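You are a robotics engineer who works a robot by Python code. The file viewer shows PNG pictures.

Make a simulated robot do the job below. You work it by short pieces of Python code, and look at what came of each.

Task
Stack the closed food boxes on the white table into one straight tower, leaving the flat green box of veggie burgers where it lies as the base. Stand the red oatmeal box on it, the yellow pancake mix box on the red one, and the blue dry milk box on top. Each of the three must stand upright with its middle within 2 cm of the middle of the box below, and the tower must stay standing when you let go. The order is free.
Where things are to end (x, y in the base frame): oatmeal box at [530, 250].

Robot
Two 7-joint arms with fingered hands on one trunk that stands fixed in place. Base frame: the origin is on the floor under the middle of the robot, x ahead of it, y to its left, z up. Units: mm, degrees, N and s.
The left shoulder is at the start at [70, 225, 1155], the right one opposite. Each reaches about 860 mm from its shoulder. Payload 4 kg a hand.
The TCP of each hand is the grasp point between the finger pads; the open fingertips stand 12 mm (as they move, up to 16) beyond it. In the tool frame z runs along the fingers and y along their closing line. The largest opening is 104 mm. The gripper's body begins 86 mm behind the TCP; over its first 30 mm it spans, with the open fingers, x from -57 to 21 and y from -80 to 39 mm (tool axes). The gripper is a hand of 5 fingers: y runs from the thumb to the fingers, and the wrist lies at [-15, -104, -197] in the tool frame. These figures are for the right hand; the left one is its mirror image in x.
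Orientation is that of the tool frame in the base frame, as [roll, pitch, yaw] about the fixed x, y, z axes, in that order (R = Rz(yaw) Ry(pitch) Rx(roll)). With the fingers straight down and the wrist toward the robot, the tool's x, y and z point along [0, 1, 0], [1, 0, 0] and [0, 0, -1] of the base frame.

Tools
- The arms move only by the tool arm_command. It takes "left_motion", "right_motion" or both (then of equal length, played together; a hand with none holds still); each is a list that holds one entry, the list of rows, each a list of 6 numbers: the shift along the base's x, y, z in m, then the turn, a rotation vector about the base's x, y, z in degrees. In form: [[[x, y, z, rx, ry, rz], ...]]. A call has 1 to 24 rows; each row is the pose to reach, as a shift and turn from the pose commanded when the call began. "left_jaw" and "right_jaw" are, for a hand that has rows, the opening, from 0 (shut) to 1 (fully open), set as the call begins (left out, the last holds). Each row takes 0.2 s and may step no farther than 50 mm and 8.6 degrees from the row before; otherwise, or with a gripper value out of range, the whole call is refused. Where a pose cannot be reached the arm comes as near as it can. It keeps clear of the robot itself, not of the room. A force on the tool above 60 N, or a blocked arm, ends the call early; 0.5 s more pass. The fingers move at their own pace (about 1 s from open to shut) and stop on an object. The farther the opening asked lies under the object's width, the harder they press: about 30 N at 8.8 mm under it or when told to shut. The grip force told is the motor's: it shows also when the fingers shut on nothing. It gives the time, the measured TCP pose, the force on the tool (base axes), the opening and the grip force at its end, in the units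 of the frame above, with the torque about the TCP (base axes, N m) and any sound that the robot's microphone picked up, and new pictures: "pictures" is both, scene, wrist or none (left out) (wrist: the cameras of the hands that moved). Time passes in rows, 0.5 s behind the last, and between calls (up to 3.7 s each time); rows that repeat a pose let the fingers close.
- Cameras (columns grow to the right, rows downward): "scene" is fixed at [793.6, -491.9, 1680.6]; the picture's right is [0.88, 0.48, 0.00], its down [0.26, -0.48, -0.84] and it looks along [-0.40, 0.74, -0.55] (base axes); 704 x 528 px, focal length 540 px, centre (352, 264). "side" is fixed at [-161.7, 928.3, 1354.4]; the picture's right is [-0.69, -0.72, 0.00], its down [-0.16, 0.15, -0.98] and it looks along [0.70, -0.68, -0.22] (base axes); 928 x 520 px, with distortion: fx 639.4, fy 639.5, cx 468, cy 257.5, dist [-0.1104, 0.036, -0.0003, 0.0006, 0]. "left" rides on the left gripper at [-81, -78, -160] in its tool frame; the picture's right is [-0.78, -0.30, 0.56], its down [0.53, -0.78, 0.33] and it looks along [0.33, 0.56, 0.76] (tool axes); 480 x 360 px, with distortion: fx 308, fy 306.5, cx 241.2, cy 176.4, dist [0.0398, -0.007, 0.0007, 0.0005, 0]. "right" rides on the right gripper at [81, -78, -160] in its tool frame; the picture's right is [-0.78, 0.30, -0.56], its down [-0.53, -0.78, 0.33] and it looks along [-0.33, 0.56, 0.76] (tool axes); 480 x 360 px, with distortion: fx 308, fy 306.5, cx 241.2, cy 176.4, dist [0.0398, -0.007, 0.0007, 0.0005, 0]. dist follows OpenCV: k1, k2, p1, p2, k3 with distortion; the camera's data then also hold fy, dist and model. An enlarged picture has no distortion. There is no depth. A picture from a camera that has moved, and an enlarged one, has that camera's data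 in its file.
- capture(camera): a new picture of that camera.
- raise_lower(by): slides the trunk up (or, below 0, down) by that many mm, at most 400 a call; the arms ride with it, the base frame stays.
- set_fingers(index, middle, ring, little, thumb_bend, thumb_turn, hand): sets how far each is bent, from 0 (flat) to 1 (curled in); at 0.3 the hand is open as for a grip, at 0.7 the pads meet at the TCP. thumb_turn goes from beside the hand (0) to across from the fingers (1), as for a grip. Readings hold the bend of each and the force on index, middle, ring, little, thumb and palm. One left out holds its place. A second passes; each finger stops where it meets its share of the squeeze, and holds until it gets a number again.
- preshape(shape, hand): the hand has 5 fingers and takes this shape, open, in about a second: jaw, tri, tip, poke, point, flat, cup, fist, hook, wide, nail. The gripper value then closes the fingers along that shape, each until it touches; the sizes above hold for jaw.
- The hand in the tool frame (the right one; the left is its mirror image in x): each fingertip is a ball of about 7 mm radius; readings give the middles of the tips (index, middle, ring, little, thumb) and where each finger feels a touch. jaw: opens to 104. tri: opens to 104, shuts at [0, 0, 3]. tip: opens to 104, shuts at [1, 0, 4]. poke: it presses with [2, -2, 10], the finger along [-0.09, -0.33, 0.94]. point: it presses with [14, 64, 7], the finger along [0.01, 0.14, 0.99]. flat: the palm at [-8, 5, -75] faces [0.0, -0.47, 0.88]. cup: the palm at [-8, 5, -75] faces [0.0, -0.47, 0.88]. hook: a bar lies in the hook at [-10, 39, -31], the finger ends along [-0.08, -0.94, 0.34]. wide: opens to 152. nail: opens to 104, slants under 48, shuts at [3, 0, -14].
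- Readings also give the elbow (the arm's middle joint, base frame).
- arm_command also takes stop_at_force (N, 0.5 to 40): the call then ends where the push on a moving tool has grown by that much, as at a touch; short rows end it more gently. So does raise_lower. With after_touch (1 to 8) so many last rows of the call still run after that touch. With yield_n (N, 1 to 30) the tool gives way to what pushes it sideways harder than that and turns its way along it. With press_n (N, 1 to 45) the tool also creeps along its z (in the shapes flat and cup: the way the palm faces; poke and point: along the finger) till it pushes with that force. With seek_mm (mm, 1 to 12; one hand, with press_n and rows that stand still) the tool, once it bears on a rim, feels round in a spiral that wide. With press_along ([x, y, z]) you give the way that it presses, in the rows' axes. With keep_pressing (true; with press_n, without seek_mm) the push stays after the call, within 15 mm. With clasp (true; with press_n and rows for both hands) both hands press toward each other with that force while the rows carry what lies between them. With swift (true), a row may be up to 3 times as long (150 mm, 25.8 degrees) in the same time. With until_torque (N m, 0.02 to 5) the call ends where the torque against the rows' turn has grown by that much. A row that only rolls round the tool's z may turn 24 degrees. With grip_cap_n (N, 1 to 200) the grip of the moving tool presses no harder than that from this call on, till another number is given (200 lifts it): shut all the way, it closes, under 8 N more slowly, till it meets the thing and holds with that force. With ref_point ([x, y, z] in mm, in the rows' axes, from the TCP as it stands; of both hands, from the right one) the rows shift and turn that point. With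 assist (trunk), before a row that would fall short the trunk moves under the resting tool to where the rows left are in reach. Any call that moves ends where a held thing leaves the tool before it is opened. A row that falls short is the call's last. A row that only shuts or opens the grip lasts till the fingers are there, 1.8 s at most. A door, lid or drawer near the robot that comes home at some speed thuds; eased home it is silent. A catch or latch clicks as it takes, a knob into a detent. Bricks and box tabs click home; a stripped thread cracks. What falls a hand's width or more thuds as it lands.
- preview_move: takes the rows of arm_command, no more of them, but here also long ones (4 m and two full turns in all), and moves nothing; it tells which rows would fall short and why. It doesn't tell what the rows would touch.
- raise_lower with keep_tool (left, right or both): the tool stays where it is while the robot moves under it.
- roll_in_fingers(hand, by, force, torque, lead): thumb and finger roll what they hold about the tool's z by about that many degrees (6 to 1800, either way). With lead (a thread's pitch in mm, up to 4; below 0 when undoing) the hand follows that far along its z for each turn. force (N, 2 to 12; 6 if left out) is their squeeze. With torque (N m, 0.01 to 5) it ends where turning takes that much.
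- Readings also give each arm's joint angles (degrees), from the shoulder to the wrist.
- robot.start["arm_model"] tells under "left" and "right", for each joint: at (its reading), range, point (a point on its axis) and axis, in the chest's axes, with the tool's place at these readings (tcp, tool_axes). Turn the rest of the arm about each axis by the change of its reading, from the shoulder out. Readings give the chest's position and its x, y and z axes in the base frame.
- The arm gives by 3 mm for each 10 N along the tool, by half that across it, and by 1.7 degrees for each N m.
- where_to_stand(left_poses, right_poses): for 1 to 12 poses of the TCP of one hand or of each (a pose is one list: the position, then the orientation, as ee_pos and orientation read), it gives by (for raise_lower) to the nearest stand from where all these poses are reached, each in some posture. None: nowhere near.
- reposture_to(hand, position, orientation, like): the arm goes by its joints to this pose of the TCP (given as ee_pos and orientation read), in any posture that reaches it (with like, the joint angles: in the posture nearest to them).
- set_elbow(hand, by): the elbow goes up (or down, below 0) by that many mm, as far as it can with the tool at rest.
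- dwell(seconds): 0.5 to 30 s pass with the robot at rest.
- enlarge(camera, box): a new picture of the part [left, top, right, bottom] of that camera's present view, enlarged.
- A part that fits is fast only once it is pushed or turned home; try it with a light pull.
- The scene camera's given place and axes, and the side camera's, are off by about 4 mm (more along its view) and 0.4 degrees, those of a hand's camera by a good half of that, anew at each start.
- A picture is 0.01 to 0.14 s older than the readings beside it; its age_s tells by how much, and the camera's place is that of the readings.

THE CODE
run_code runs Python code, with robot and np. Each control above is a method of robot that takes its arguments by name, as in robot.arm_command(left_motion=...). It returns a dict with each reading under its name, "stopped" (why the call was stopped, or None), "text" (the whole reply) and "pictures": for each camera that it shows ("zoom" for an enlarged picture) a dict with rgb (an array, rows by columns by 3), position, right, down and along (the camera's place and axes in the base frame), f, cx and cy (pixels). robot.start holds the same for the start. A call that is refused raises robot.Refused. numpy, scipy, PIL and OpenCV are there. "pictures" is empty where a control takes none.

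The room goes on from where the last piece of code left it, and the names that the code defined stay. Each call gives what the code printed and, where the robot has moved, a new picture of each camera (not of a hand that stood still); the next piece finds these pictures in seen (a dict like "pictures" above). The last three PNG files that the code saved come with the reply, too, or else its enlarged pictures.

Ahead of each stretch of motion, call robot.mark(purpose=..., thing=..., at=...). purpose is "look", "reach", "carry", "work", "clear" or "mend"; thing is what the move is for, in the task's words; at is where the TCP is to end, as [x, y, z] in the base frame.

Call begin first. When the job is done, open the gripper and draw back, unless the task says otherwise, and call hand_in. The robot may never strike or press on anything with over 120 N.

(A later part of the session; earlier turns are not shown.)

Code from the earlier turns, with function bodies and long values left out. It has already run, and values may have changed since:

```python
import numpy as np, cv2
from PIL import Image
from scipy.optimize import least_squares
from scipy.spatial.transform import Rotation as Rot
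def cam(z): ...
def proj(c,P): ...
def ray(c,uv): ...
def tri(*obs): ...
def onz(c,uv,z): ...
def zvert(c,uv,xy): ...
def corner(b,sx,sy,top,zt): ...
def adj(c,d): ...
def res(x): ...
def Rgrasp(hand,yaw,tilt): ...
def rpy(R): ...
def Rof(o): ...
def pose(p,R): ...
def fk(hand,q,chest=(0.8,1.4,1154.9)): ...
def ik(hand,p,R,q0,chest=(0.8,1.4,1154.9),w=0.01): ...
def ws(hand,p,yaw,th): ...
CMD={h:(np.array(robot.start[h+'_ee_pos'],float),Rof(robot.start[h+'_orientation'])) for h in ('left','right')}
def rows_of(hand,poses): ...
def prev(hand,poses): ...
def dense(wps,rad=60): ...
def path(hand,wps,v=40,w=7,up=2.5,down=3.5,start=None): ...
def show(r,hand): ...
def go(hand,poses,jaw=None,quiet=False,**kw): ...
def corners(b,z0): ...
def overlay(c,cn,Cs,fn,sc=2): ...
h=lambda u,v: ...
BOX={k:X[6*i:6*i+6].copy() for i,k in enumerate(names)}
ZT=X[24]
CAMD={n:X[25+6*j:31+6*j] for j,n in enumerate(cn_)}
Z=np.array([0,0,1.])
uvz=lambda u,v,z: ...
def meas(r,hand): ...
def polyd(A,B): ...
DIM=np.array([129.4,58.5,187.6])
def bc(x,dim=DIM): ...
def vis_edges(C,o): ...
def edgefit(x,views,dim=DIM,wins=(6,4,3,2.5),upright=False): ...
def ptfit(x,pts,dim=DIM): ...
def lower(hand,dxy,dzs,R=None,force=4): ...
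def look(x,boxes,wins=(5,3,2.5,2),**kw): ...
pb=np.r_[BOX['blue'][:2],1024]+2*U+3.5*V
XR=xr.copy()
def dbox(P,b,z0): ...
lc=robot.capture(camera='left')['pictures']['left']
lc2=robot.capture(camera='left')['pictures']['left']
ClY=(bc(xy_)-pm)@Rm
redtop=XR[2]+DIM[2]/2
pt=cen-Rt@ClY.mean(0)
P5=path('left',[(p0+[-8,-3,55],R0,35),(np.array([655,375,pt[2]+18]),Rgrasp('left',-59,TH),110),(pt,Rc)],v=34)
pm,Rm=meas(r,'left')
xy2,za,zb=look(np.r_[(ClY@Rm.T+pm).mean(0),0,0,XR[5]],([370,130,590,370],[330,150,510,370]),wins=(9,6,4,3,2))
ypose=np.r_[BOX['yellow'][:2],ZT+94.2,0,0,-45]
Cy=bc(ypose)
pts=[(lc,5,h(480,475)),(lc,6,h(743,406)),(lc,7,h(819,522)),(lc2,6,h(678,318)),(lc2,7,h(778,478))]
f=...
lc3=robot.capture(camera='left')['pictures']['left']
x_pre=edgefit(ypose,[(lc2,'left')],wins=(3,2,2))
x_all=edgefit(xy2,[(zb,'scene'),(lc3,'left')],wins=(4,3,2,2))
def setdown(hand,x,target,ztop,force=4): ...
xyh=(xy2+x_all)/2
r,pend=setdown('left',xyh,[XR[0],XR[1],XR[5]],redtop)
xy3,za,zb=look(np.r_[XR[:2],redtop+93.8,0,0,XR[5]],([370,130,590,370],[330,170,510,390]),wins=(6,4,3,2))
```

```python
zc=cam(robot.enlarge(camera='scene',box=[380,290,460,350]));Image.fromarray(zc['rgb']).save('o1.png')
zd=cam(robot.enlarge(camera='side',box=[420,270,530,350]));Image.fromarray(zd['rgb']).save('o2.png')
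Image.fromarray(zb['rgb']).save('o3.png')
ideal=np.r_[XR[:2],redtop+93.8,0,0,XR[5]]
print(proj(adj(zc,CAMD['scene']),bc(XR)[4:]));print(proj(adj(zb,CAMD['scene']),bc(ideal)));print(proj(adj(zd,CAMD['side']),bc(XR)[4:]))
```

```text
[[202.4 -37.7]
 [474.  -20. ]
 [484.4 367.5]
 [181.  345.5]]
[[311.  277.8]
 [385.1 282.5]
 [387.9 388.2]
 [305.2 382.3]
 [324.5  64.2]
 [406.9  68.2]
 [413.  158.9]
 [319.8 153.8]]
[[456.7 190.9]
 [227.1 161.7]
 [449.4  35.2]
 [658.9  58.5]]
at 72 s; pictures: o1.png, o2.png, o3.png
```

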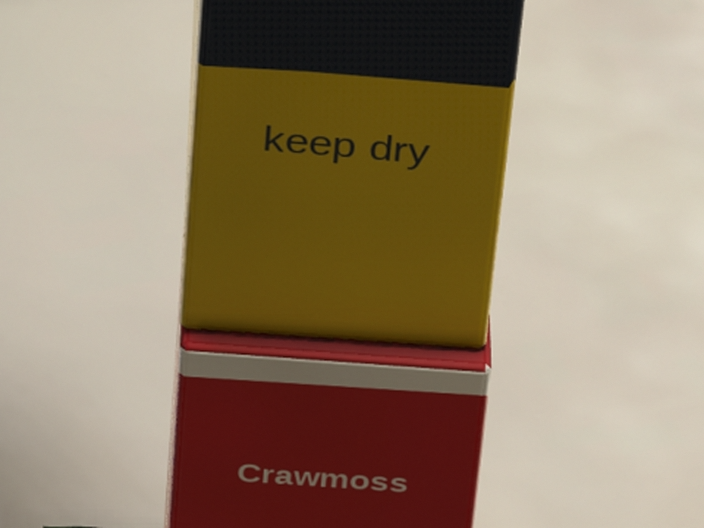

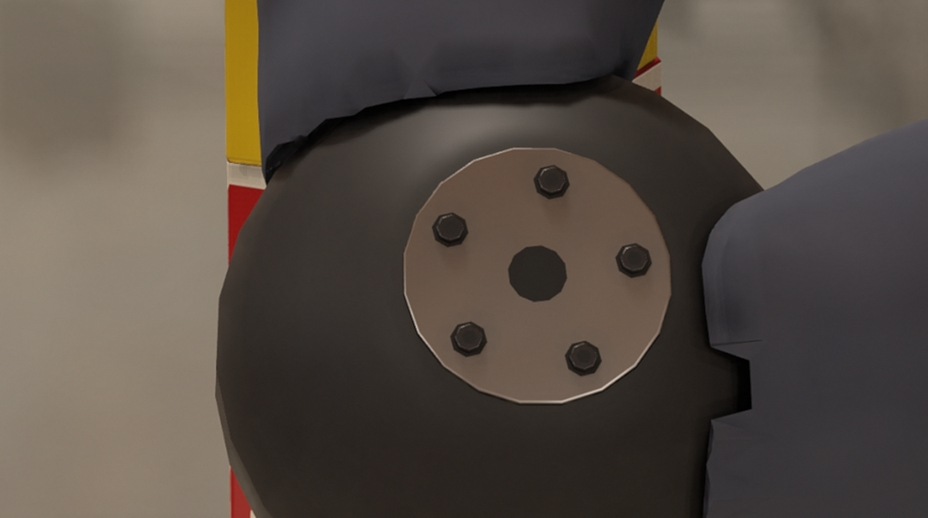

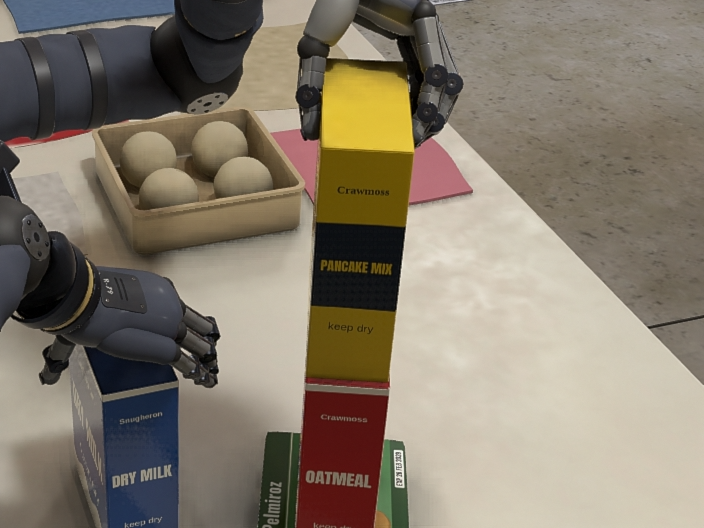

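```python
p0,R0=CMD['left']
pend=np.array([390,470,1325.])
robot.mark(purpose='clear',thing='yellow pancake mix box',at=pend.tolist())
r=go('left',[(p0-[0,0,1.2],R0)]*3,jaw=1)
pm,Rm=meas(r,'left');CMD['left']=((CMD['left'][0]+pm)/2,Rm);p0,R0=CMD['left']
ut=np.array([np.cos(np.radians(XR[5])),np.sin(np.radians(XR[5])),0])
P6=path('left',[(p0-75*ut+70*Z,R0,40),(pend,Rgrasp('left',-62,52))],v=38)
zb=cam(robot.enlarge(camera='scene',box=[330,170,510,390]))
xy3=edgefit(ideal+np.r_[-4*ut,0,0,0],[(zb,'scene')],wins=(3,2,2),upright=True);overlay(zb,'scene',[bc(xy3),bc(XR)],'o2.png',1)
ybx=np.r_[xy3[:2],xy3[5],DIM]
q=np.array(r['left_joint angles'])
for p,R in P6:
    q,e=ik('left',p,R,q,chest=r['chest position'],w=.05)
    print(p,dbox(np.array(r['left_fingertips'])@R.T+p,ybx,redtop),q,fk('left',q,r['chest position'])[2][3])
print(prev('left',P6))
```

```text
stopped: None t 73.5
  left ee_pos [534.6, 255.3, 1251.7]
  left orientation [178.8, 39.5, 110.8]
  left force [0.4, 0.1, -0.3]
  left ft_torque [0.0, -0.02, -0.03]
  left opening 89.0
  left grasp_force 0.1
  left finger forces [0.1, 0.1, 0.0, 0.0, 0.0, 0.1]
  left fingertips [[-5.8, 51.1, 5.6], [11.4, 48.4, 3.7], [27.7, 46.6, 0.4], [42.7, 46.3, -14.2], [0.4, -57.0, 2.0]]
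  left joint angles [79.0, 53.9, -26.8, 108.3, 73.5, -96.8, 75.7]
  left elbow [270.6, 486.7, 1141.3]
  chest [-0.7, -0.2, 1161.7] []
fit [530.89, 245.13, 1182.61, -0.01, -0.01, -67.94] n 97 median 0.25
[ 533.4  260.9 1256.1] [30.  27.6 26.  25.9 19.5] [ 79.6  54.2 -26.5 107.3  74.  -97.2  74.7] [ 269.3  487.1 1143.2]
[ 527.5  275.4 1270.7] [30.  27.6 26.1 26.6 19.5] [ 81.5  55.  -25.6 105.2  75.6 -98.8  72.8] [ 266.   490.  1150.7]
[ 518.3  298.3 1293.7] [37.7 30.7 28.5 41.  27.8] [  84.9   55.9  -24.6  101.5   77.6 -101.5   69.7] [ 261.8  493.3 1163.1]
[ 505.   324.5 1313.5] [51.9 48.3 52.2 69.8 48.7] [  87.5   57.7  -23.1   98.3   79.5 -103.8   66.9] [ 252.9  499.2 1172.3]
[ 485.3  352.6 1321.8] [ 70.8  73.7  81.5 100.8  75.6] [  86.5   61.7  -19.8   97.7   82.6 -104.2   65.7] [ 232.5  511.9 1170.9]
[ 462.9  380.3 1322.7] [ 95.9 102.4 112.2 132.3 104.4] [  82.5   67.2  -14.9   98.3   86.6 -103.    65.1] [ 203.4  526.7 1163.8]
[ 440.5  407.9 1323.4] [126.6 134.6 145.  165.3 135.7] [  76.7   73.    -9.1   98.2   91.1 -101.1   63.9] [ 170.7  539.2 1158.3]
[ 418.8  434.5 1324.1] [158.3 166.7 177.2 197.4 167.1] [  66.9   77.     1.7   97.2   94.3 -100.5   62.3] [ 144.7  546.3 1151.4]
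[ 402.8  454.2 1324.6] [182.2 190.7 201.2 221.3 190.7] [  59.9   75.9   12.9   96.1   93.3 -104.1   61.2] [ 144.6  545.8 1140.7]
[ 393.2  466.1 1324.9] [196.8 205.2 215.6 235.7 205. ] [  57.4   75.    18.2   95.2   92.4 -106.5   60.5] [ 146.1  545.  1135.2]
[ 390.  470. 1325.] [201.6 210.1 220.4 240.4 209.8] [  56.7   74.8   19.8   94.9   92.2 -107.3   60.2] [ 146.5  544.8 1133.6]
every row is in reach
left fingertips at the last pose, as now bent (base frame): [[442.0, 491.0, 1328.0], [439.0, 500.0, 1314.0], [433.0, 513.0, 1303.0], [420.0, 533.0, 1303.0], [337.0, 440.0, 1324.0]]
at 75 s; pictures: scene, left, side, o2.png
```

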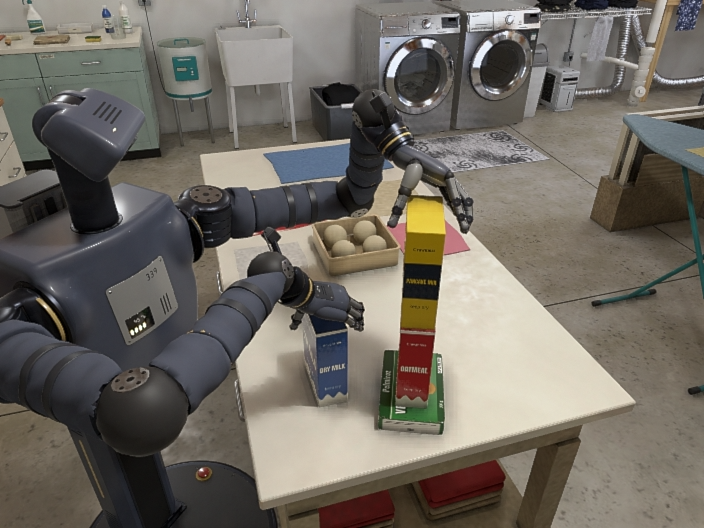

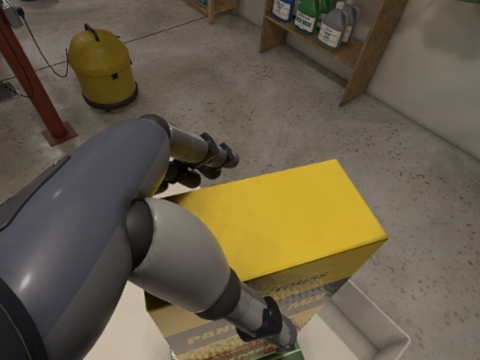

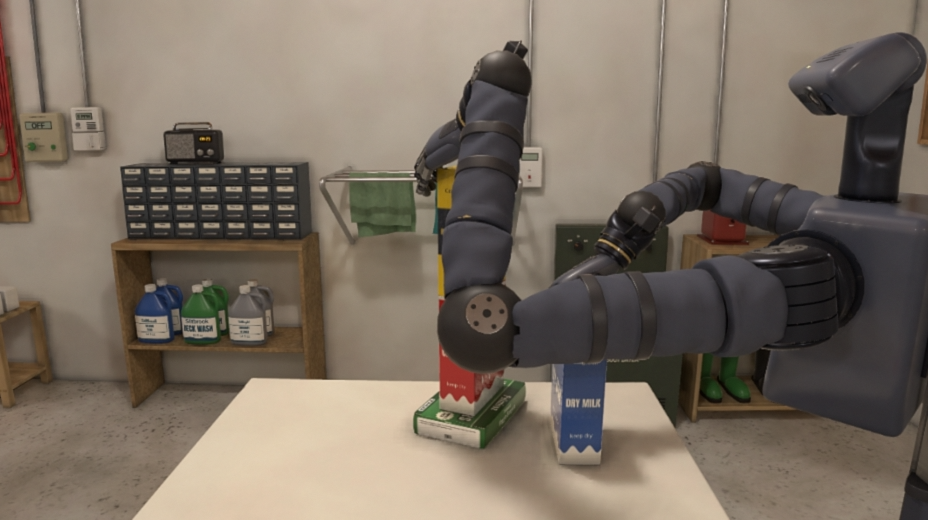

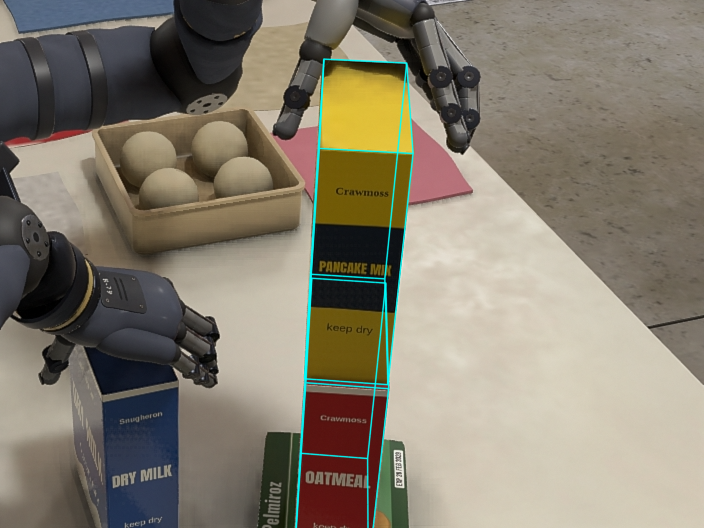

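```python
r=go('left',P6)
print(r['right_ee_pos'],r['right_force'],r['right_joint angles'],r['right_opening'])
za=cam(robot.enlarge(camera='side',box=[340,140,600,460]));zb=cam(robot.enlarge(camera='scene',box=[330,170,510,440]))
xy4=edgefit(np.r_[XR[:2]-3*ut[:2],redtop+95,0,0,XR[5]],[(za,'side'),(zb,'scene')],wins=(4,3,2,2))
xr4=edgefit(XR,[(za,'side'),(zb,'scene')],wins=(3,2,2))
overlay(za,'side',[bc(xy4)],'o1.png',1);overlay(zb,'scene',[bc(xy4)],'o2.png',1)
```

```text
stopped: None t 80.1
  left ee_pos [388.1, 469.3, 1325.4]
  left orientation [179.9, 52.0, 118.0]
  left force [0.4, 1.2, -0.2]
  left ft_torque [0.03, 0.03, -0.01]
  left opening 103.0
  left grasp_force 0.0
  left finger forces [0.1, 0.0, 0.0, 0.0, 0.0, 0.0]
  left fingertips [[-6.5, 57.0, 2.9], [10.6, 59.1, 3.2], [27.4, 59.5, -0.5], [42.4, 57.0, -19.2], [0.3, -60.2, 2.1]]
  left joint angles [73.6, 102.0, -24.2, 95.8, 116.7, -79.5, 53.5]
  left elbow [19.5, 548.1, 1199.7]
  chest [-0.8, 0.5, 1164.8] []
[361.0, 199.2, 1023.3] [0.5, 0.4, 0.8] [100.0, 5.8, -91.9, 109.1, -107.8, 52.8, -105.4] 97.1
fit [529.05, 249.67, 1179.44, -0.05, -0.23, -67.71] n 198 median 0.28
fit [531.33, 246.69, 989.11, 0.43, -0.08, -68.16] n 170 median 0.26
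at 82 s; pictures: scene, left, side, o1.png, o2.png
```

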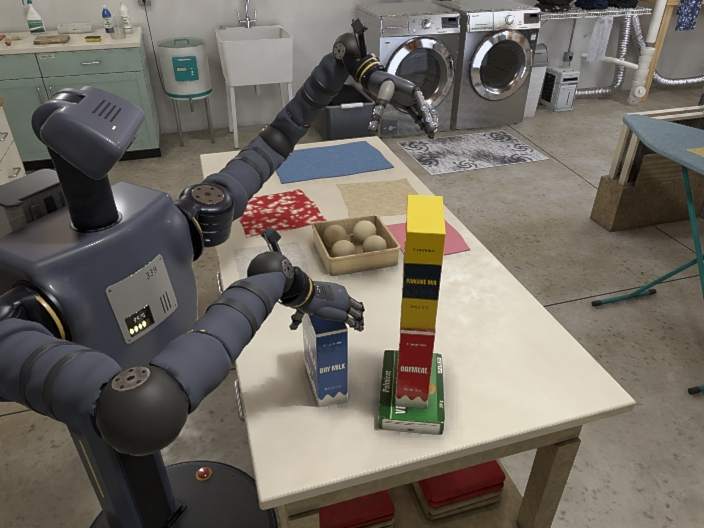

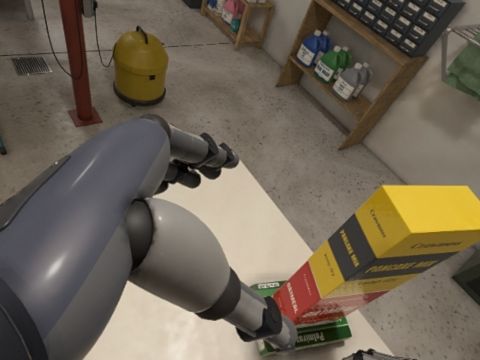

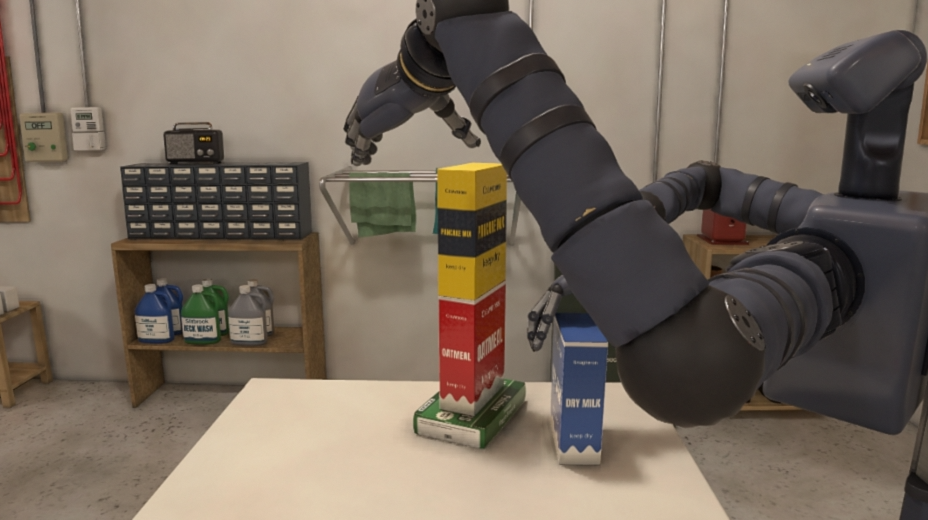

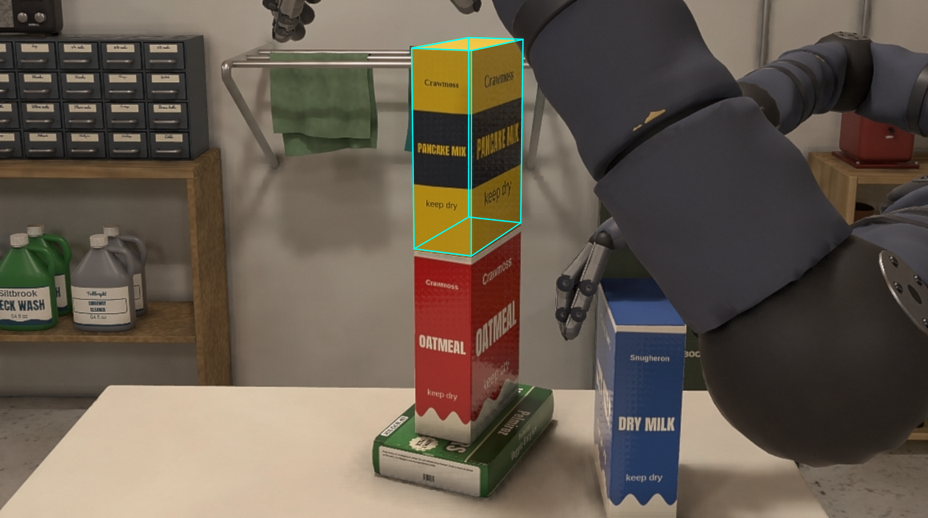

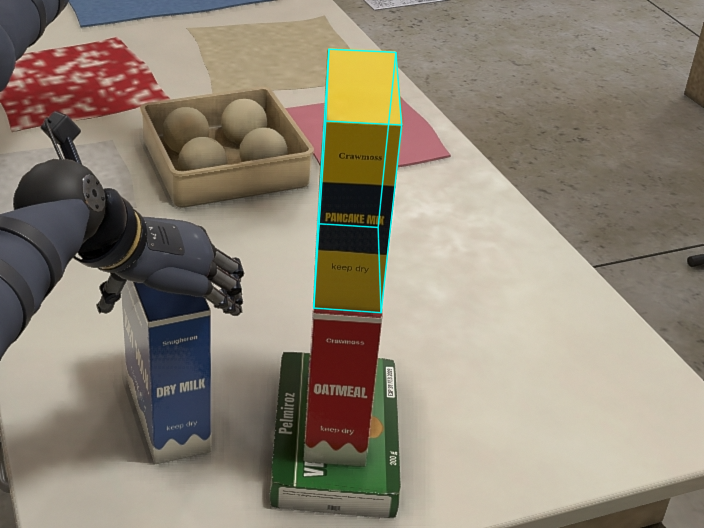

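```python
XY=xy4.copy()
robot.mark(purpose='reach',thing='blue dry milk box',at=pb.tolist())
r=go('right',[CMD['right']]*4,jaw=0,grip_cap_n=22)
print(r['trunk travel left (down, up)'])
xb,za,zb=look(np.r_[BOX['blue'][:2],ZT+93.8,0,0,-45],([500,270,680,480],[270,260,400,420]),wins=(4,3,2,2))
```

```text
stopped: None t 85.8
  right ee_pos [361.0, 199.4, 1022.9]
  right orientation [-179.7, -20.1, 135.0]
  right force [0.8, -0.2, 0.4]
  right ft_torque [0.02, 0.01, 0.06]
  right opening 53.1
  right grasp_force 21.8
  right finger forces [10.3, 6.0, 1.9, 0.8, 18.1, 0.1]
  right fingertips [[5.7, 30.3, 4.1], [-11.3, 31.1, 3.7], [-27.8, 30.8, 0.3], [-43.3, 45.5, -14.0], [0.3, -37.6, 3.2]]
  right joint angles [100.0, 5.8, -91.9, 109.1, -107.7, 52.8, -105.5]
  right elbow [394.3, -237.0, 1220.5]
  chest [-0.7, 0.7, 1164.8] [('right_touch', [[5.8, 25.4, 4.2], [-10.5, 26.6, 4.2], [-28.1, 25.2, -0.9], [-46.5, 25.8, -46.5], [0.9, -32.4, 3.1]])]
[-657.0, 283.0]
fit [360.1, 196.91, 953.63, 0.09, -0.32, -45.44] n 198 median 0.49
at 86 s; pictures: scene, right, side, o1.png, o2.png
```

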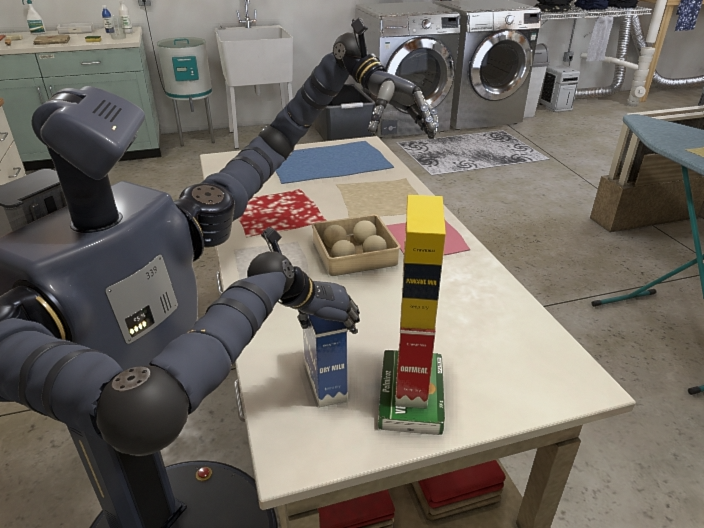

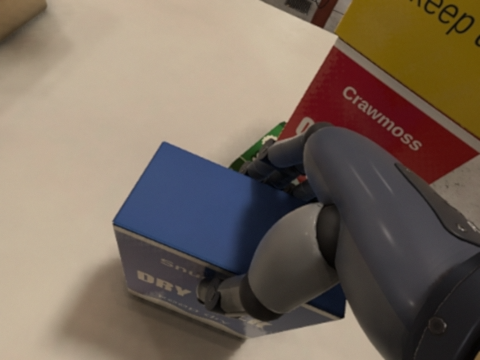

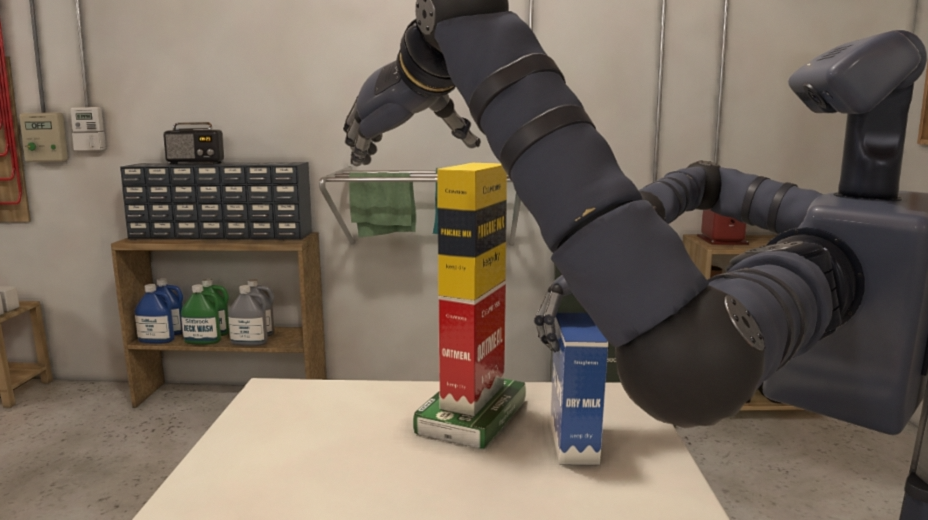

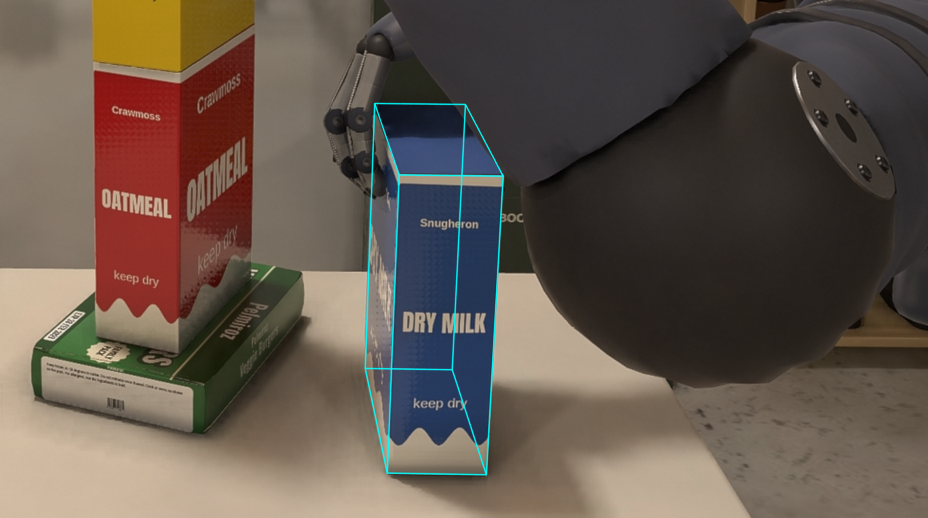

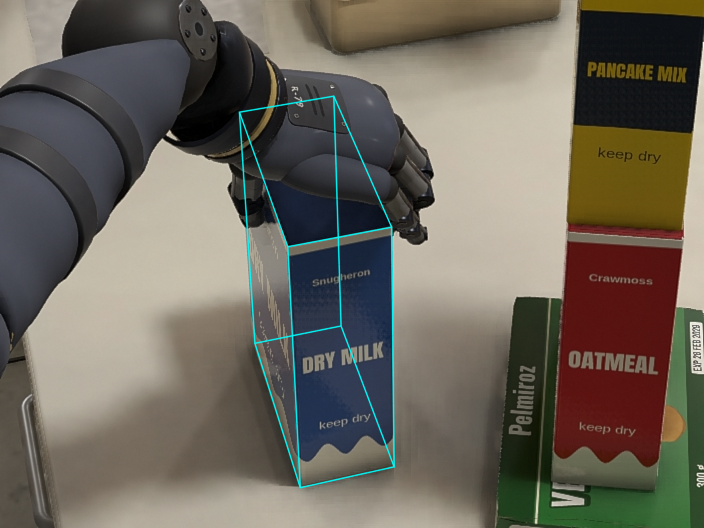

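```python
pm,Rm=meas(r,'right');ClB=(bc(xb)-pm)@Rm
ytop=XY[2]+DIM[2]/2-1
TGT=np.r_[(XY[:2]+XR[:2])/2,-67.9]
dR=Rot.from_euler('z',TGT[2]-xb[5],degrees=True).as_matrix()
pt=np.r_[TGT[:2],ytop+25+DIM[2]/2]-dR@Rm@ClB.mean(0);print(pt)
robot.mark(purpose='carry',thing='blue dry milk box',at=(pt-[0,0,25]).tolist())
r=robot.raise_lower(by=260);show(r,'right');print(r['left_ee_pos'],r['trunk travel left (down, up)'])
pm2,Rm2=meas(r,'right')
CMD['right']=(np.r_[(pm2[:2]+pm[:2])/2,pm2[2]],CMD['right'][1]);p0,R0=CMD['right']
CMD['left']=meas(r,'left')
P7=path('right',[(np.r_[p0[:2]+[-3,-3],pt[2]+14],R0,55),(pt,dR@R0)],v=32)
for p,R in P7:
    C=ClB@R.T+p;print(p,rpy(R),'gap to yellow',round(polyd(C[:4,:2],bc(XY)[4:,:2])),'bottom over yellow',(C[:,2].min()-ytop).round())
print(prev('right',P7+[(pt-[0,0,25],dR@R0),(pt+[10,-25,45],dR@R0)]))
```

```text
[ 531.8  250.5 1460.3]
stopped: None t 89.5
  right ee_pos [361.5, 200.3, 1281.9]
  right orientation [-179.9, -20.0, 135.0]
  right force [-0.2, 0.0, -5.5]
  right ft_torque [0.04, 0.01, -0.04]
  right opening 49.8
  right grasp_force 21.9
  right finger forces [10.9, 6.9, 2.6, 0.0, 20.4, 0.0]
  right fingertips [[5.5, 29.8, 3.6], [-10.6, 30.3, 3.6], [-27.8, 30.8, 0.3], [-43.1, 38.4, -11.4], [0.3, -37.6, 3.2]]
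  right joint angles [100.5, 5.8, -91.5, 108.9, -107.1, 53.0, -105.6]
  right elbow [394.9, -237.8, 1477.7]
  chest [1.1, 1.0, 1420.4] [('right_touch', [[5.1, 25.8, 3.9], [-10.9, 26.1, 3.6], [-28.1, 25.0, -0.3], None, [-0.3, -34.0, 3.1]])]
[390.8, 468.4, 1583.9] [-917.0, 23.0]
[ 361.2  199.8 1288.3] [180. -20. 135.] gap to yellow 94 bottom over yellow -148.0
[ 360.9  199.5 1307.5] [180. -20. 135.] gap to yellow 95 bottom over yellow -129.0
[ 360.4  199.  1337.8] [180. -20. 135.] gap to yellow 95 bottom over yellow -98.0
[ 359.9  198.5 1369.8] [180. -20. 135.] gap to yellow 96 bottom over yellow -66.0
[ 359.4  198.  1401.7] [180. -20. 135.] gap to yellow 97 bottom over yellow -34.0
[ 359.9  197.8 1433.7] [-180.   -20.   134.9] gap to yellow 96 bottom over yellow -2.0
[ 373.6  201.7 1461.4] [180. -20. 133.] gap to yellow 84 bottom over yellow 25.0
[ 402.4  210.5 1470.4] [180.  -20.  129.3] gap to yellow 57 bottom over yellow 34.0
[ 432.9  219.9 1468.3] [180.  -20.  125.3] gap to yellow 30 bottom over yellow 32.0
[ 463.3  229.3 1465.8] [-180.   -20.   121.4] gap to yellow 2 bottom over yellow 30.0
[ 492.7  238.4 1463.5] [180.  -20.  117.6] gap to yellow -4 bottom over yellow 27.0
[ 514.4  245.1 1461.7] [180.  -20.  114.8] gap to yellow -2 bottom over yellow 26.0
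[ 527.5  249.1 1460.7] [180.  -20.  113.1] gap to yellow -2 bottom over yellow 25.0
[ 531.8  250.5 1460.3] [180.  -20.  112.5] gap to yellow -2 bottom over yellow 24.0
every row is in reach
right fingertips at the last pose, as now bent (base frame): [[568.0, 242.0, 1504.0], [574.0, 228.0, 1499.0], [581.0, 213.0, 1496.0], [595.0, 198.0, 1503.0], [507.0, 211.0, 1503.0]]
at 89 s; pictures: scene, right, left, side
```

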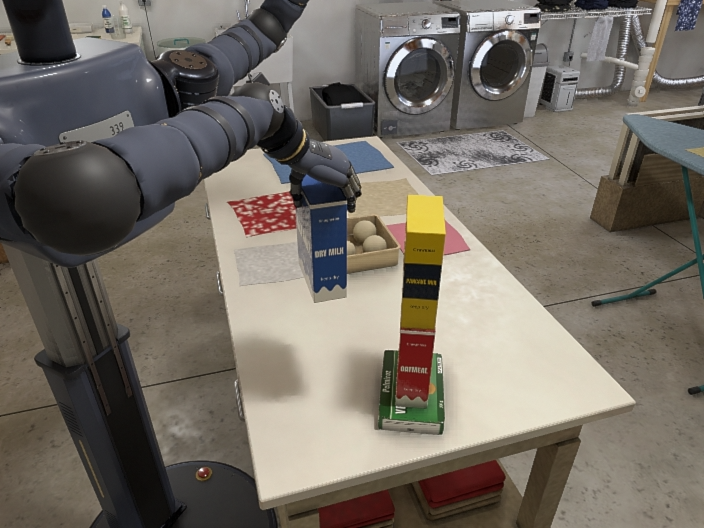

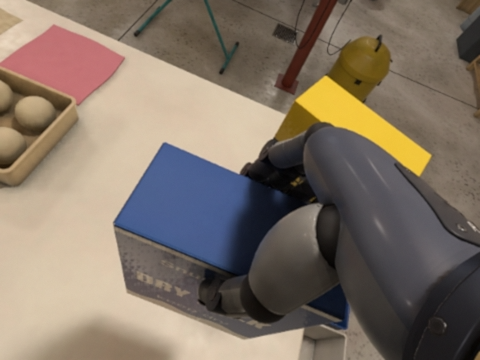

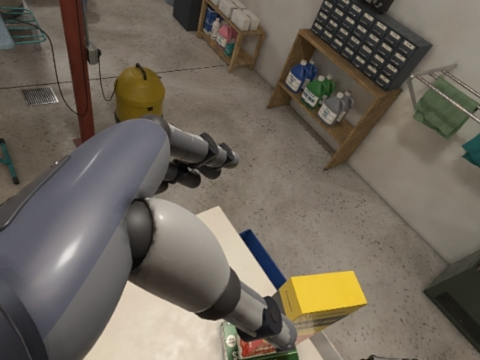

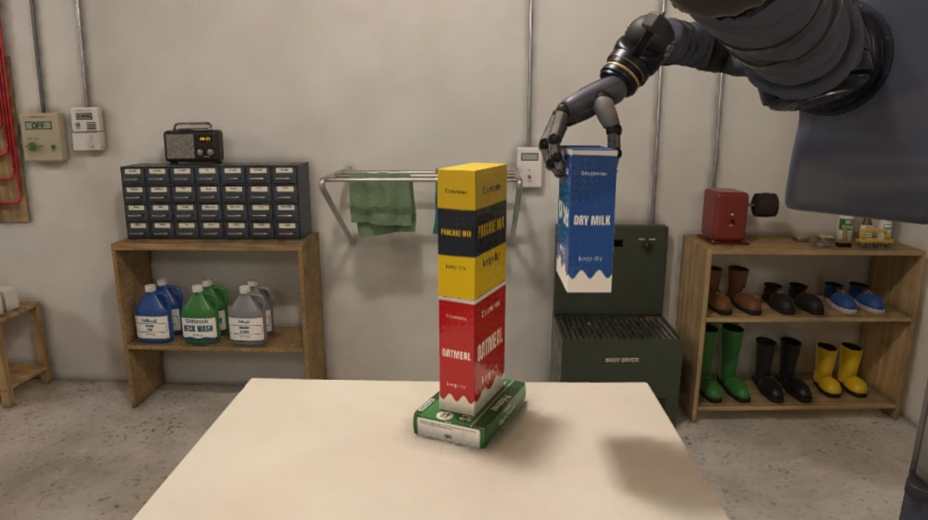

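```python
xb2,za,zb=look(np.r_[(ClB@Rm2.T+pm2).mean(0),0,0,xb[5]],([500,120,680,320],[260,150,400,320]),wins=(8,5,3,2,2))
Rbx=Rot.from_euler('xyz',xb2[3:],degrees=True).as_matrix();dR=Rot.from_euler('z',TGT[2],degrees=True).as_matrix()@Rbx.T
print('turn',np.degrees(Rot.from_matrix(dR).as_rotvec()))
assert abs(xb2[3])<2.5 and abs(xb2[4])<2.5
pt=np.r_[TGT[:2],ytop+23+DIM[2]/2]+dR@(p0-xb2[:3]);print(pt)
P7=path('right',[(np.r_[p0[:2]+[-3,-3],pt[2]+16],R0,55),(pt,dR@R0)],v=32)
t=prev('right',P7);assert t.startswith('every')
robot.mark(purpose='carry',thing='blue dry milk box',at=(pt-[0,0,23]).tolist())
r=go('right',P7)
xb3,za,zb=look(np.r_[TGT[:2],ytop+23+DIM[2]/2,0,0,TGT[2]],([370,0,590,220],[340,60,520,270]),wins=(8,5,3,2,2))
print(bc(xb3)[:4]);print(bc(XY)[4:])
```

```text
fit [359.88, 197.42, 1212.32, -0.15, 0.21, -45.17] n 217 median 0.29
turn [ -0.1  -0.2 -22.7]
[ 532.   250.4 1458.6]
stopped: None t 93.3
  right ee_pos [532.3, 249.2, 1458.4]
  right orientation [-179.9, -19.8, 112.1]
  right force [0.4, 0.5, -5.8]
  right ft_torque [0.03, -0.03, -0.03]
  right opening 49.1
  right grasp_force 22.2
  right finger forces [11.7, 6.0, 2.7, 0.0, 20.4, 0.0]
  right fingertips [[6.7, 28.8, 3.8], [-10.6, 30.3, 3.6], [-28.9, 30.7, -0.2], [-43.1, 38.4, -11.4], [0.1, -38.6, 2.4]]
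  right joint angles [118.2, -10.0, -88.8, 58.7, -82.2, 63.5, -121.3]
  right elbow [351.4, -144.8, 1575.7]
  chest [1.0, 1.5, 1420.1] [('right_touch', [[7.2, 24.9, 4.5], [-11.3, 25.1, 3.9], [-27.7, 25.8, 0.0], None, [0.4, -33.8, 2.9]])]
fit [529.7, 246.19, 1389.87, -0.05, -0.82, -68.21] n 173 median 0.29
[[ 478.9  294.1 1295.2]
 [ 533.3  315.9 1295.1]
 [ 581.3  195.7 1297. ]
 [ 527.   174.  1297. ]]
[[ 477.4  298.8 1273. ]
 [ 531.5  321.  1272.9]
 [ 580.6  201.3 1273.5]
 [ 526.5  179.1 1273.5]]
at 93 s; pictures: scene, right, side, o1.png, o2.png
```

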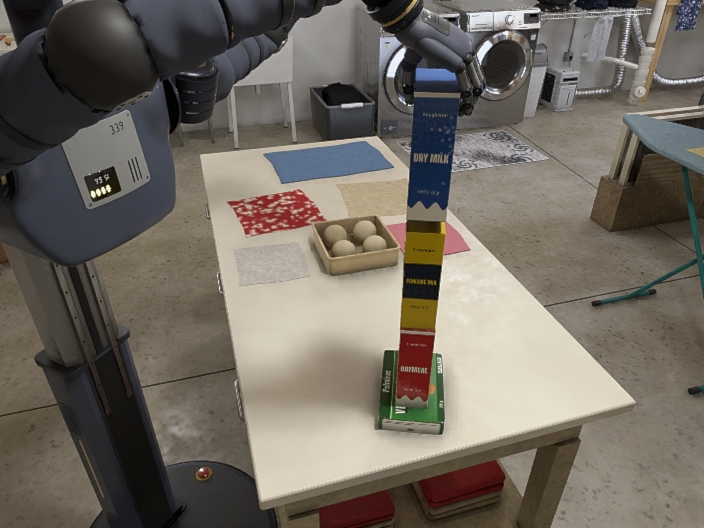

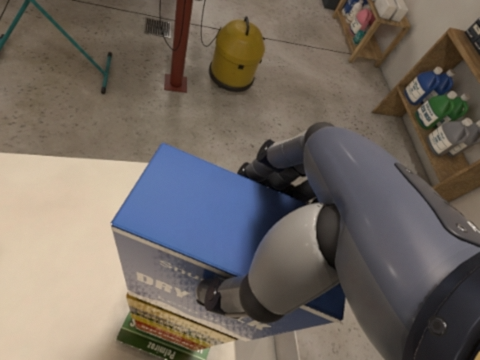

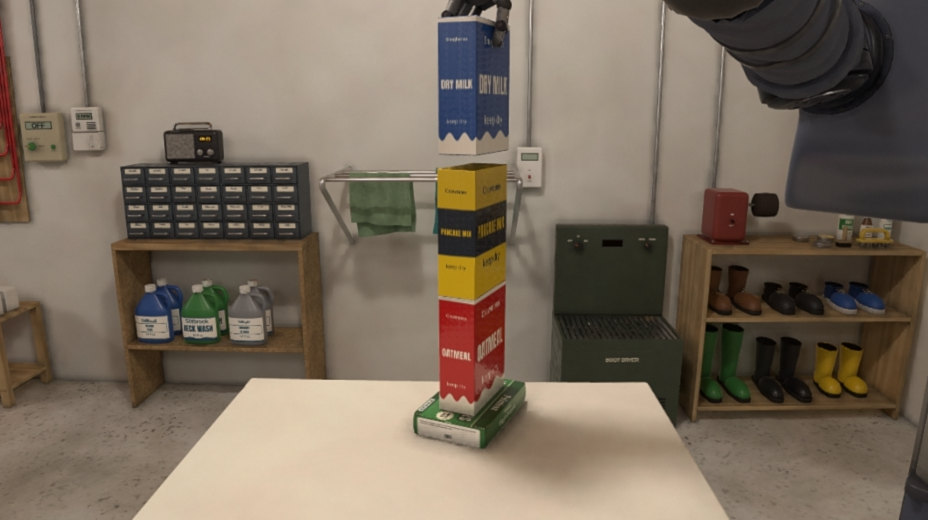

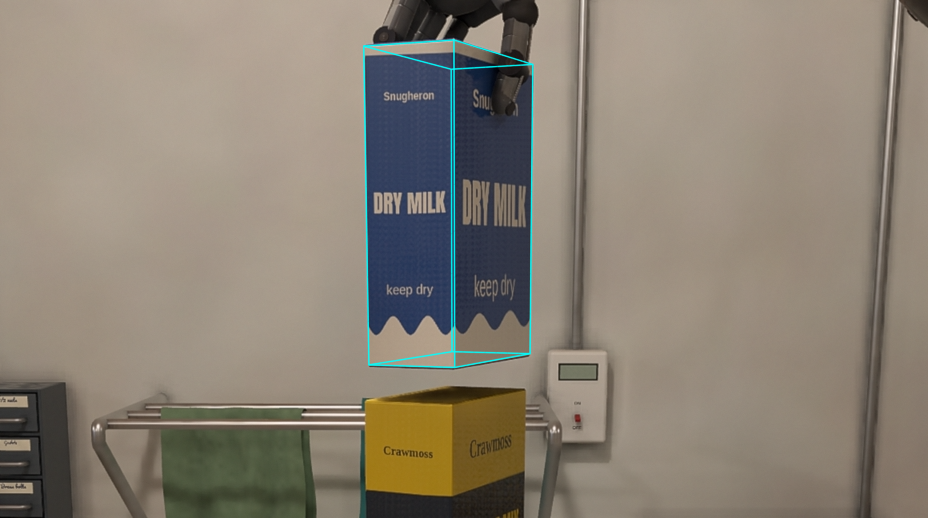

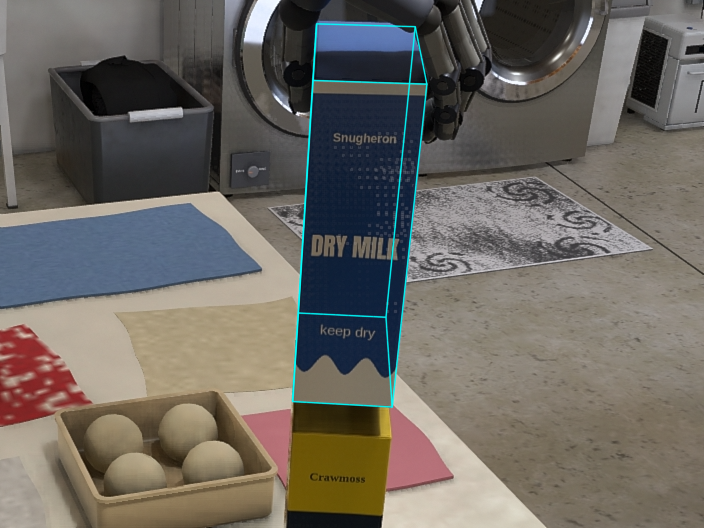

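```python
xh=xb3.copy();xh[4]=-0.5
robot.mark(purpose='carry',thing='blue dry milk box',at=[532,251,1435])
r,pend=setdown('right',xh,TGT,ytop+0.5)
xb4,za,zb=look(np.r_[TGT[:2],ytop+1+DIM[2]/2,0,0,TGT[2]],([370,10,590,230],[340,70,520,280]),wins=(5,3,2,2))
print(bc(xb4)[:4])
zd=cam(robot.enlarge(camera='side',box=[420,135,530,200]));Image.fromarray(zd['rgb']).save('o3.png')
```

```text
shift to touch [  0.5   1.7 -23.3] turn [0.5 0.1 0.3]
stopped: stopped in row 9 (right hand): the force on the tool changed by as much as was asked; the commanded pose now lies on the row's line, as far along as the tool got t 95.6
  right ee_pos [533.9, 251.9, 1439.7]
  right orientation [-180.0, -20.3, 112.8]
  right force [-0.6, 0.5, -2.0]
  right ft_torque [0.05, -0.07, 0.09]
  right opening 49.1
  right grasp_force 22.0
  right finger forces [12.2, 6.1, 2.8, 0.0, 20.5, 0.1]
  right fingertips [[5.4, 28.2, 3.9], [-10.6, 30.3, 3.6], [-28.9, 30.7, -0.2], [-43.1, 38.4, -11.4], [1.0, -38.9, 3.3]]
  right joint angles [116.2, -9.3, -89.9, 61.2, -83.7, 61.2, -120.1]
  right elbow [358.9, -149.1, 1563.0]
  chest [0.6, 1.3, 1420.1] [('right_touch', [[4.7, 25.3, 3.5], [-10.0, 25.1, 5.0], [-28.9, 25.0, 0.2], None, [0.9, -33.8, 3.5]])]
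fit [529.41, 249.43, 1367.92, -0.14, 0.23, -67.84] n 148 median 0.5
[[ 477.6  298.6 1274.4]
 [ 531.7  320.6 1274.3]
 [ 580.6  200.8 1273.8]
 [ 526.4  178.7 1273.9]]
at 96 s; pictures: scene, right, side, o1.png, o2.png, o3.png
```

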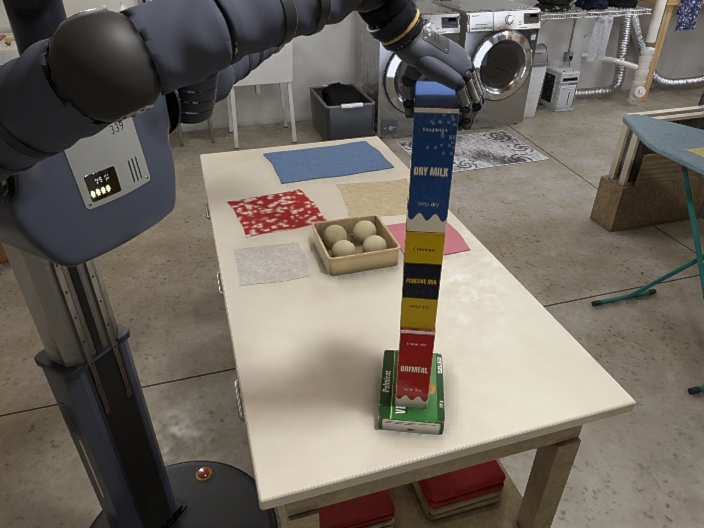

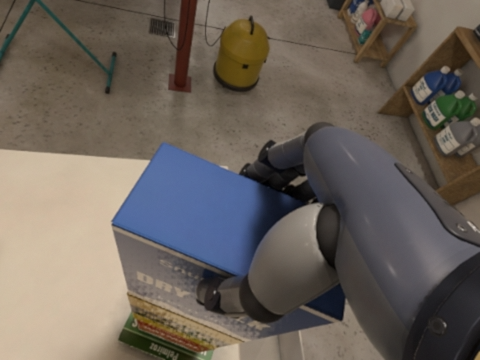

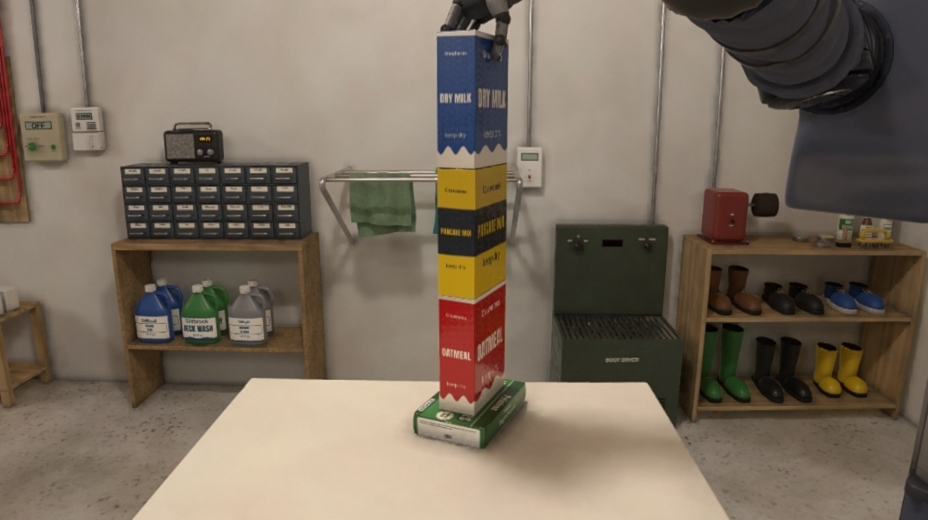

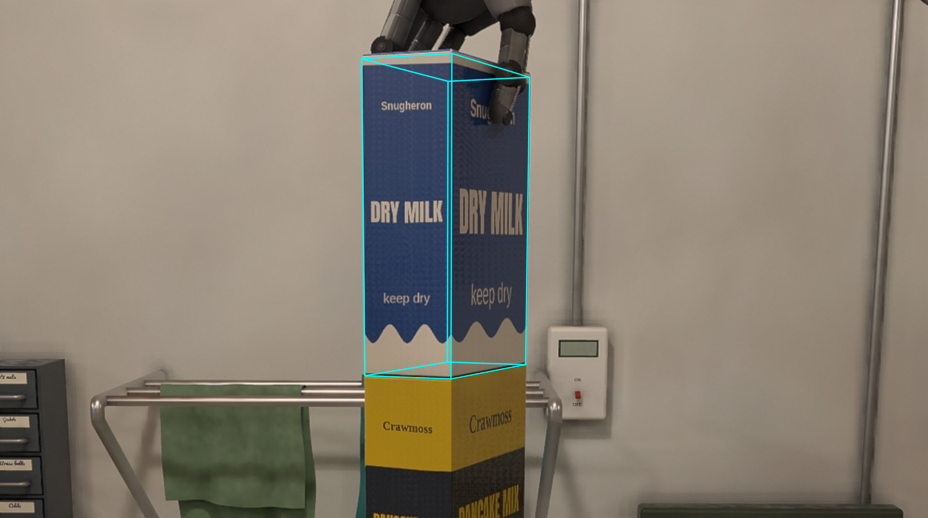

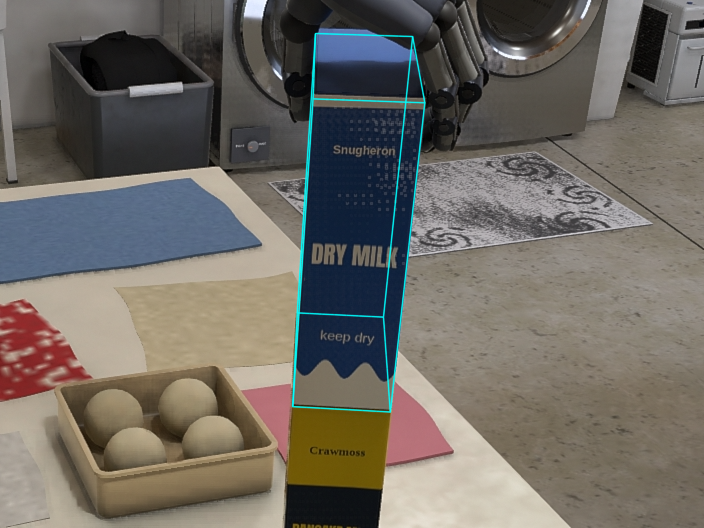

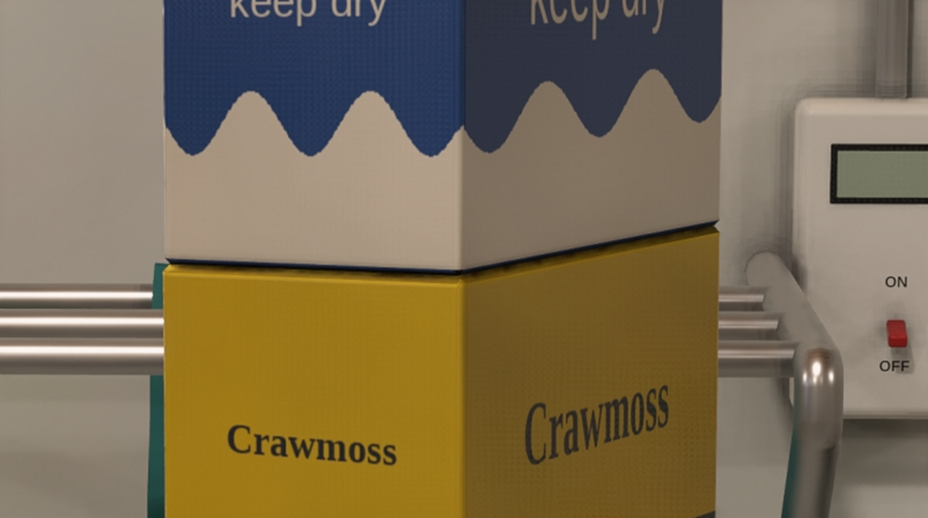

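```python
p0,R0=CMD['right']
pend=np.array([540,20,1510.])
robot.mark(purpose='clear',thing='blue dry milk box',at=pend.tolist())
r=go('right',[(p0-[0,0,.7],R0)]*4,jaw=1)
pm,Rm=meas(r,'right');CMD['right']=((CMD['right'][0]+pm)/2,Rm);p0,R0=CMD['right']
xb5,za,zb=look(np.r_[xb4[:2],xb4[2]+1.5,0,0,xb4[5]],([370,10,590,230],[340,70,520,280]),wins=(3,2,2))
P8=path('right',[(p0+45*ut+72*Z,R0,35),(pend,R0)],v=36)
bbx=np.r_[xb5[:2],xb5[5],DIM]
for p,R in P8: print(p,dbox(np.array(r['right_fingertips'])@R.T+p,bbx,xb5[2]-DIM[2]/2))
print(prev('right',P8))
```

```text
stopped: None t 101.9
  right ee_pos [533.4, 251.1, 1436.4]
  right orientation [-179.8, -20.3, 112.7]
  right force [-0.3, 0.1, 0.1]
  right ft_torque [-0.01, -0.03, 0.0]
  right opening 97.2
  right grasp_force 0.1
  right finger forces [0.1, 0.0, 0.1, 0.0, 0.1, 0.0]
  right fingertips [[6.3, 54.6, 3.9], [-11.5, 59.1, 4.1], [-28.3, 60.0, -0.6], [-43.8, 55.9, -18.7], [1.2, -60.4, 0.9]]
  right joint angles [116.1, -9.6, -90.0, 60.8, -83.7, 61.1, -120.1]
  right elbow [360.7, -150.0, 1562.6]
  chest [-0.2, -0.7, 1421.1] []
fit [529.83, 247.59, 1368.74, -0.11, 0.09, -68.4] n 158 median 0.47
[ 535.   248.2 1443.4] [30.2 35.  36.3 32.6 26.2]
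[ 539.   238.3 1460.5] [30.3 35.1 36.3 32.7 26.1]
[ 545.2  222.2 1487.3] [37.9 38.7 39.3 43.6 35.9]
[ 548.9  195.7 1506.6] [48.6 46.  48.4 64.7 54.6]
[ 547.9  162.5 1509.8] [48.5 51.3 62.3 84.7 68.8]
[ 546.   128.9 1509.8] [ 62.8  71.5  85.9 109.8  91.8]
[ 544.2   95.4 1509.9] [ 86.7  98.4 114.1 137.7 119.9]
[ 542.4   63.1 1509.9] [112.8 125.9 142.1 165.5 149.1]
[ 541.1   39.2 1510. ] [133.  146.8 163.2 186.4 171.5]
[ 540.3   24.8 1510. ] [145.3 159.4 176.  199.  185.2]
[ 540.   20. 1510.] [149.5 163.6 180.2 203.2 189.7]
every row is in reach
right fingertips at the last pose, as now bent (base frame): [[588.0, 48.0, 1508.0], [598.0, 34.0, 1502.0], [605.0, 19.0, 1500.0], [609.0, -2.0, 1512.0], [484.0, -2.0, 1509.0]]
at 105 s; pictures: scene, right, side, o1.png, o2.png
```

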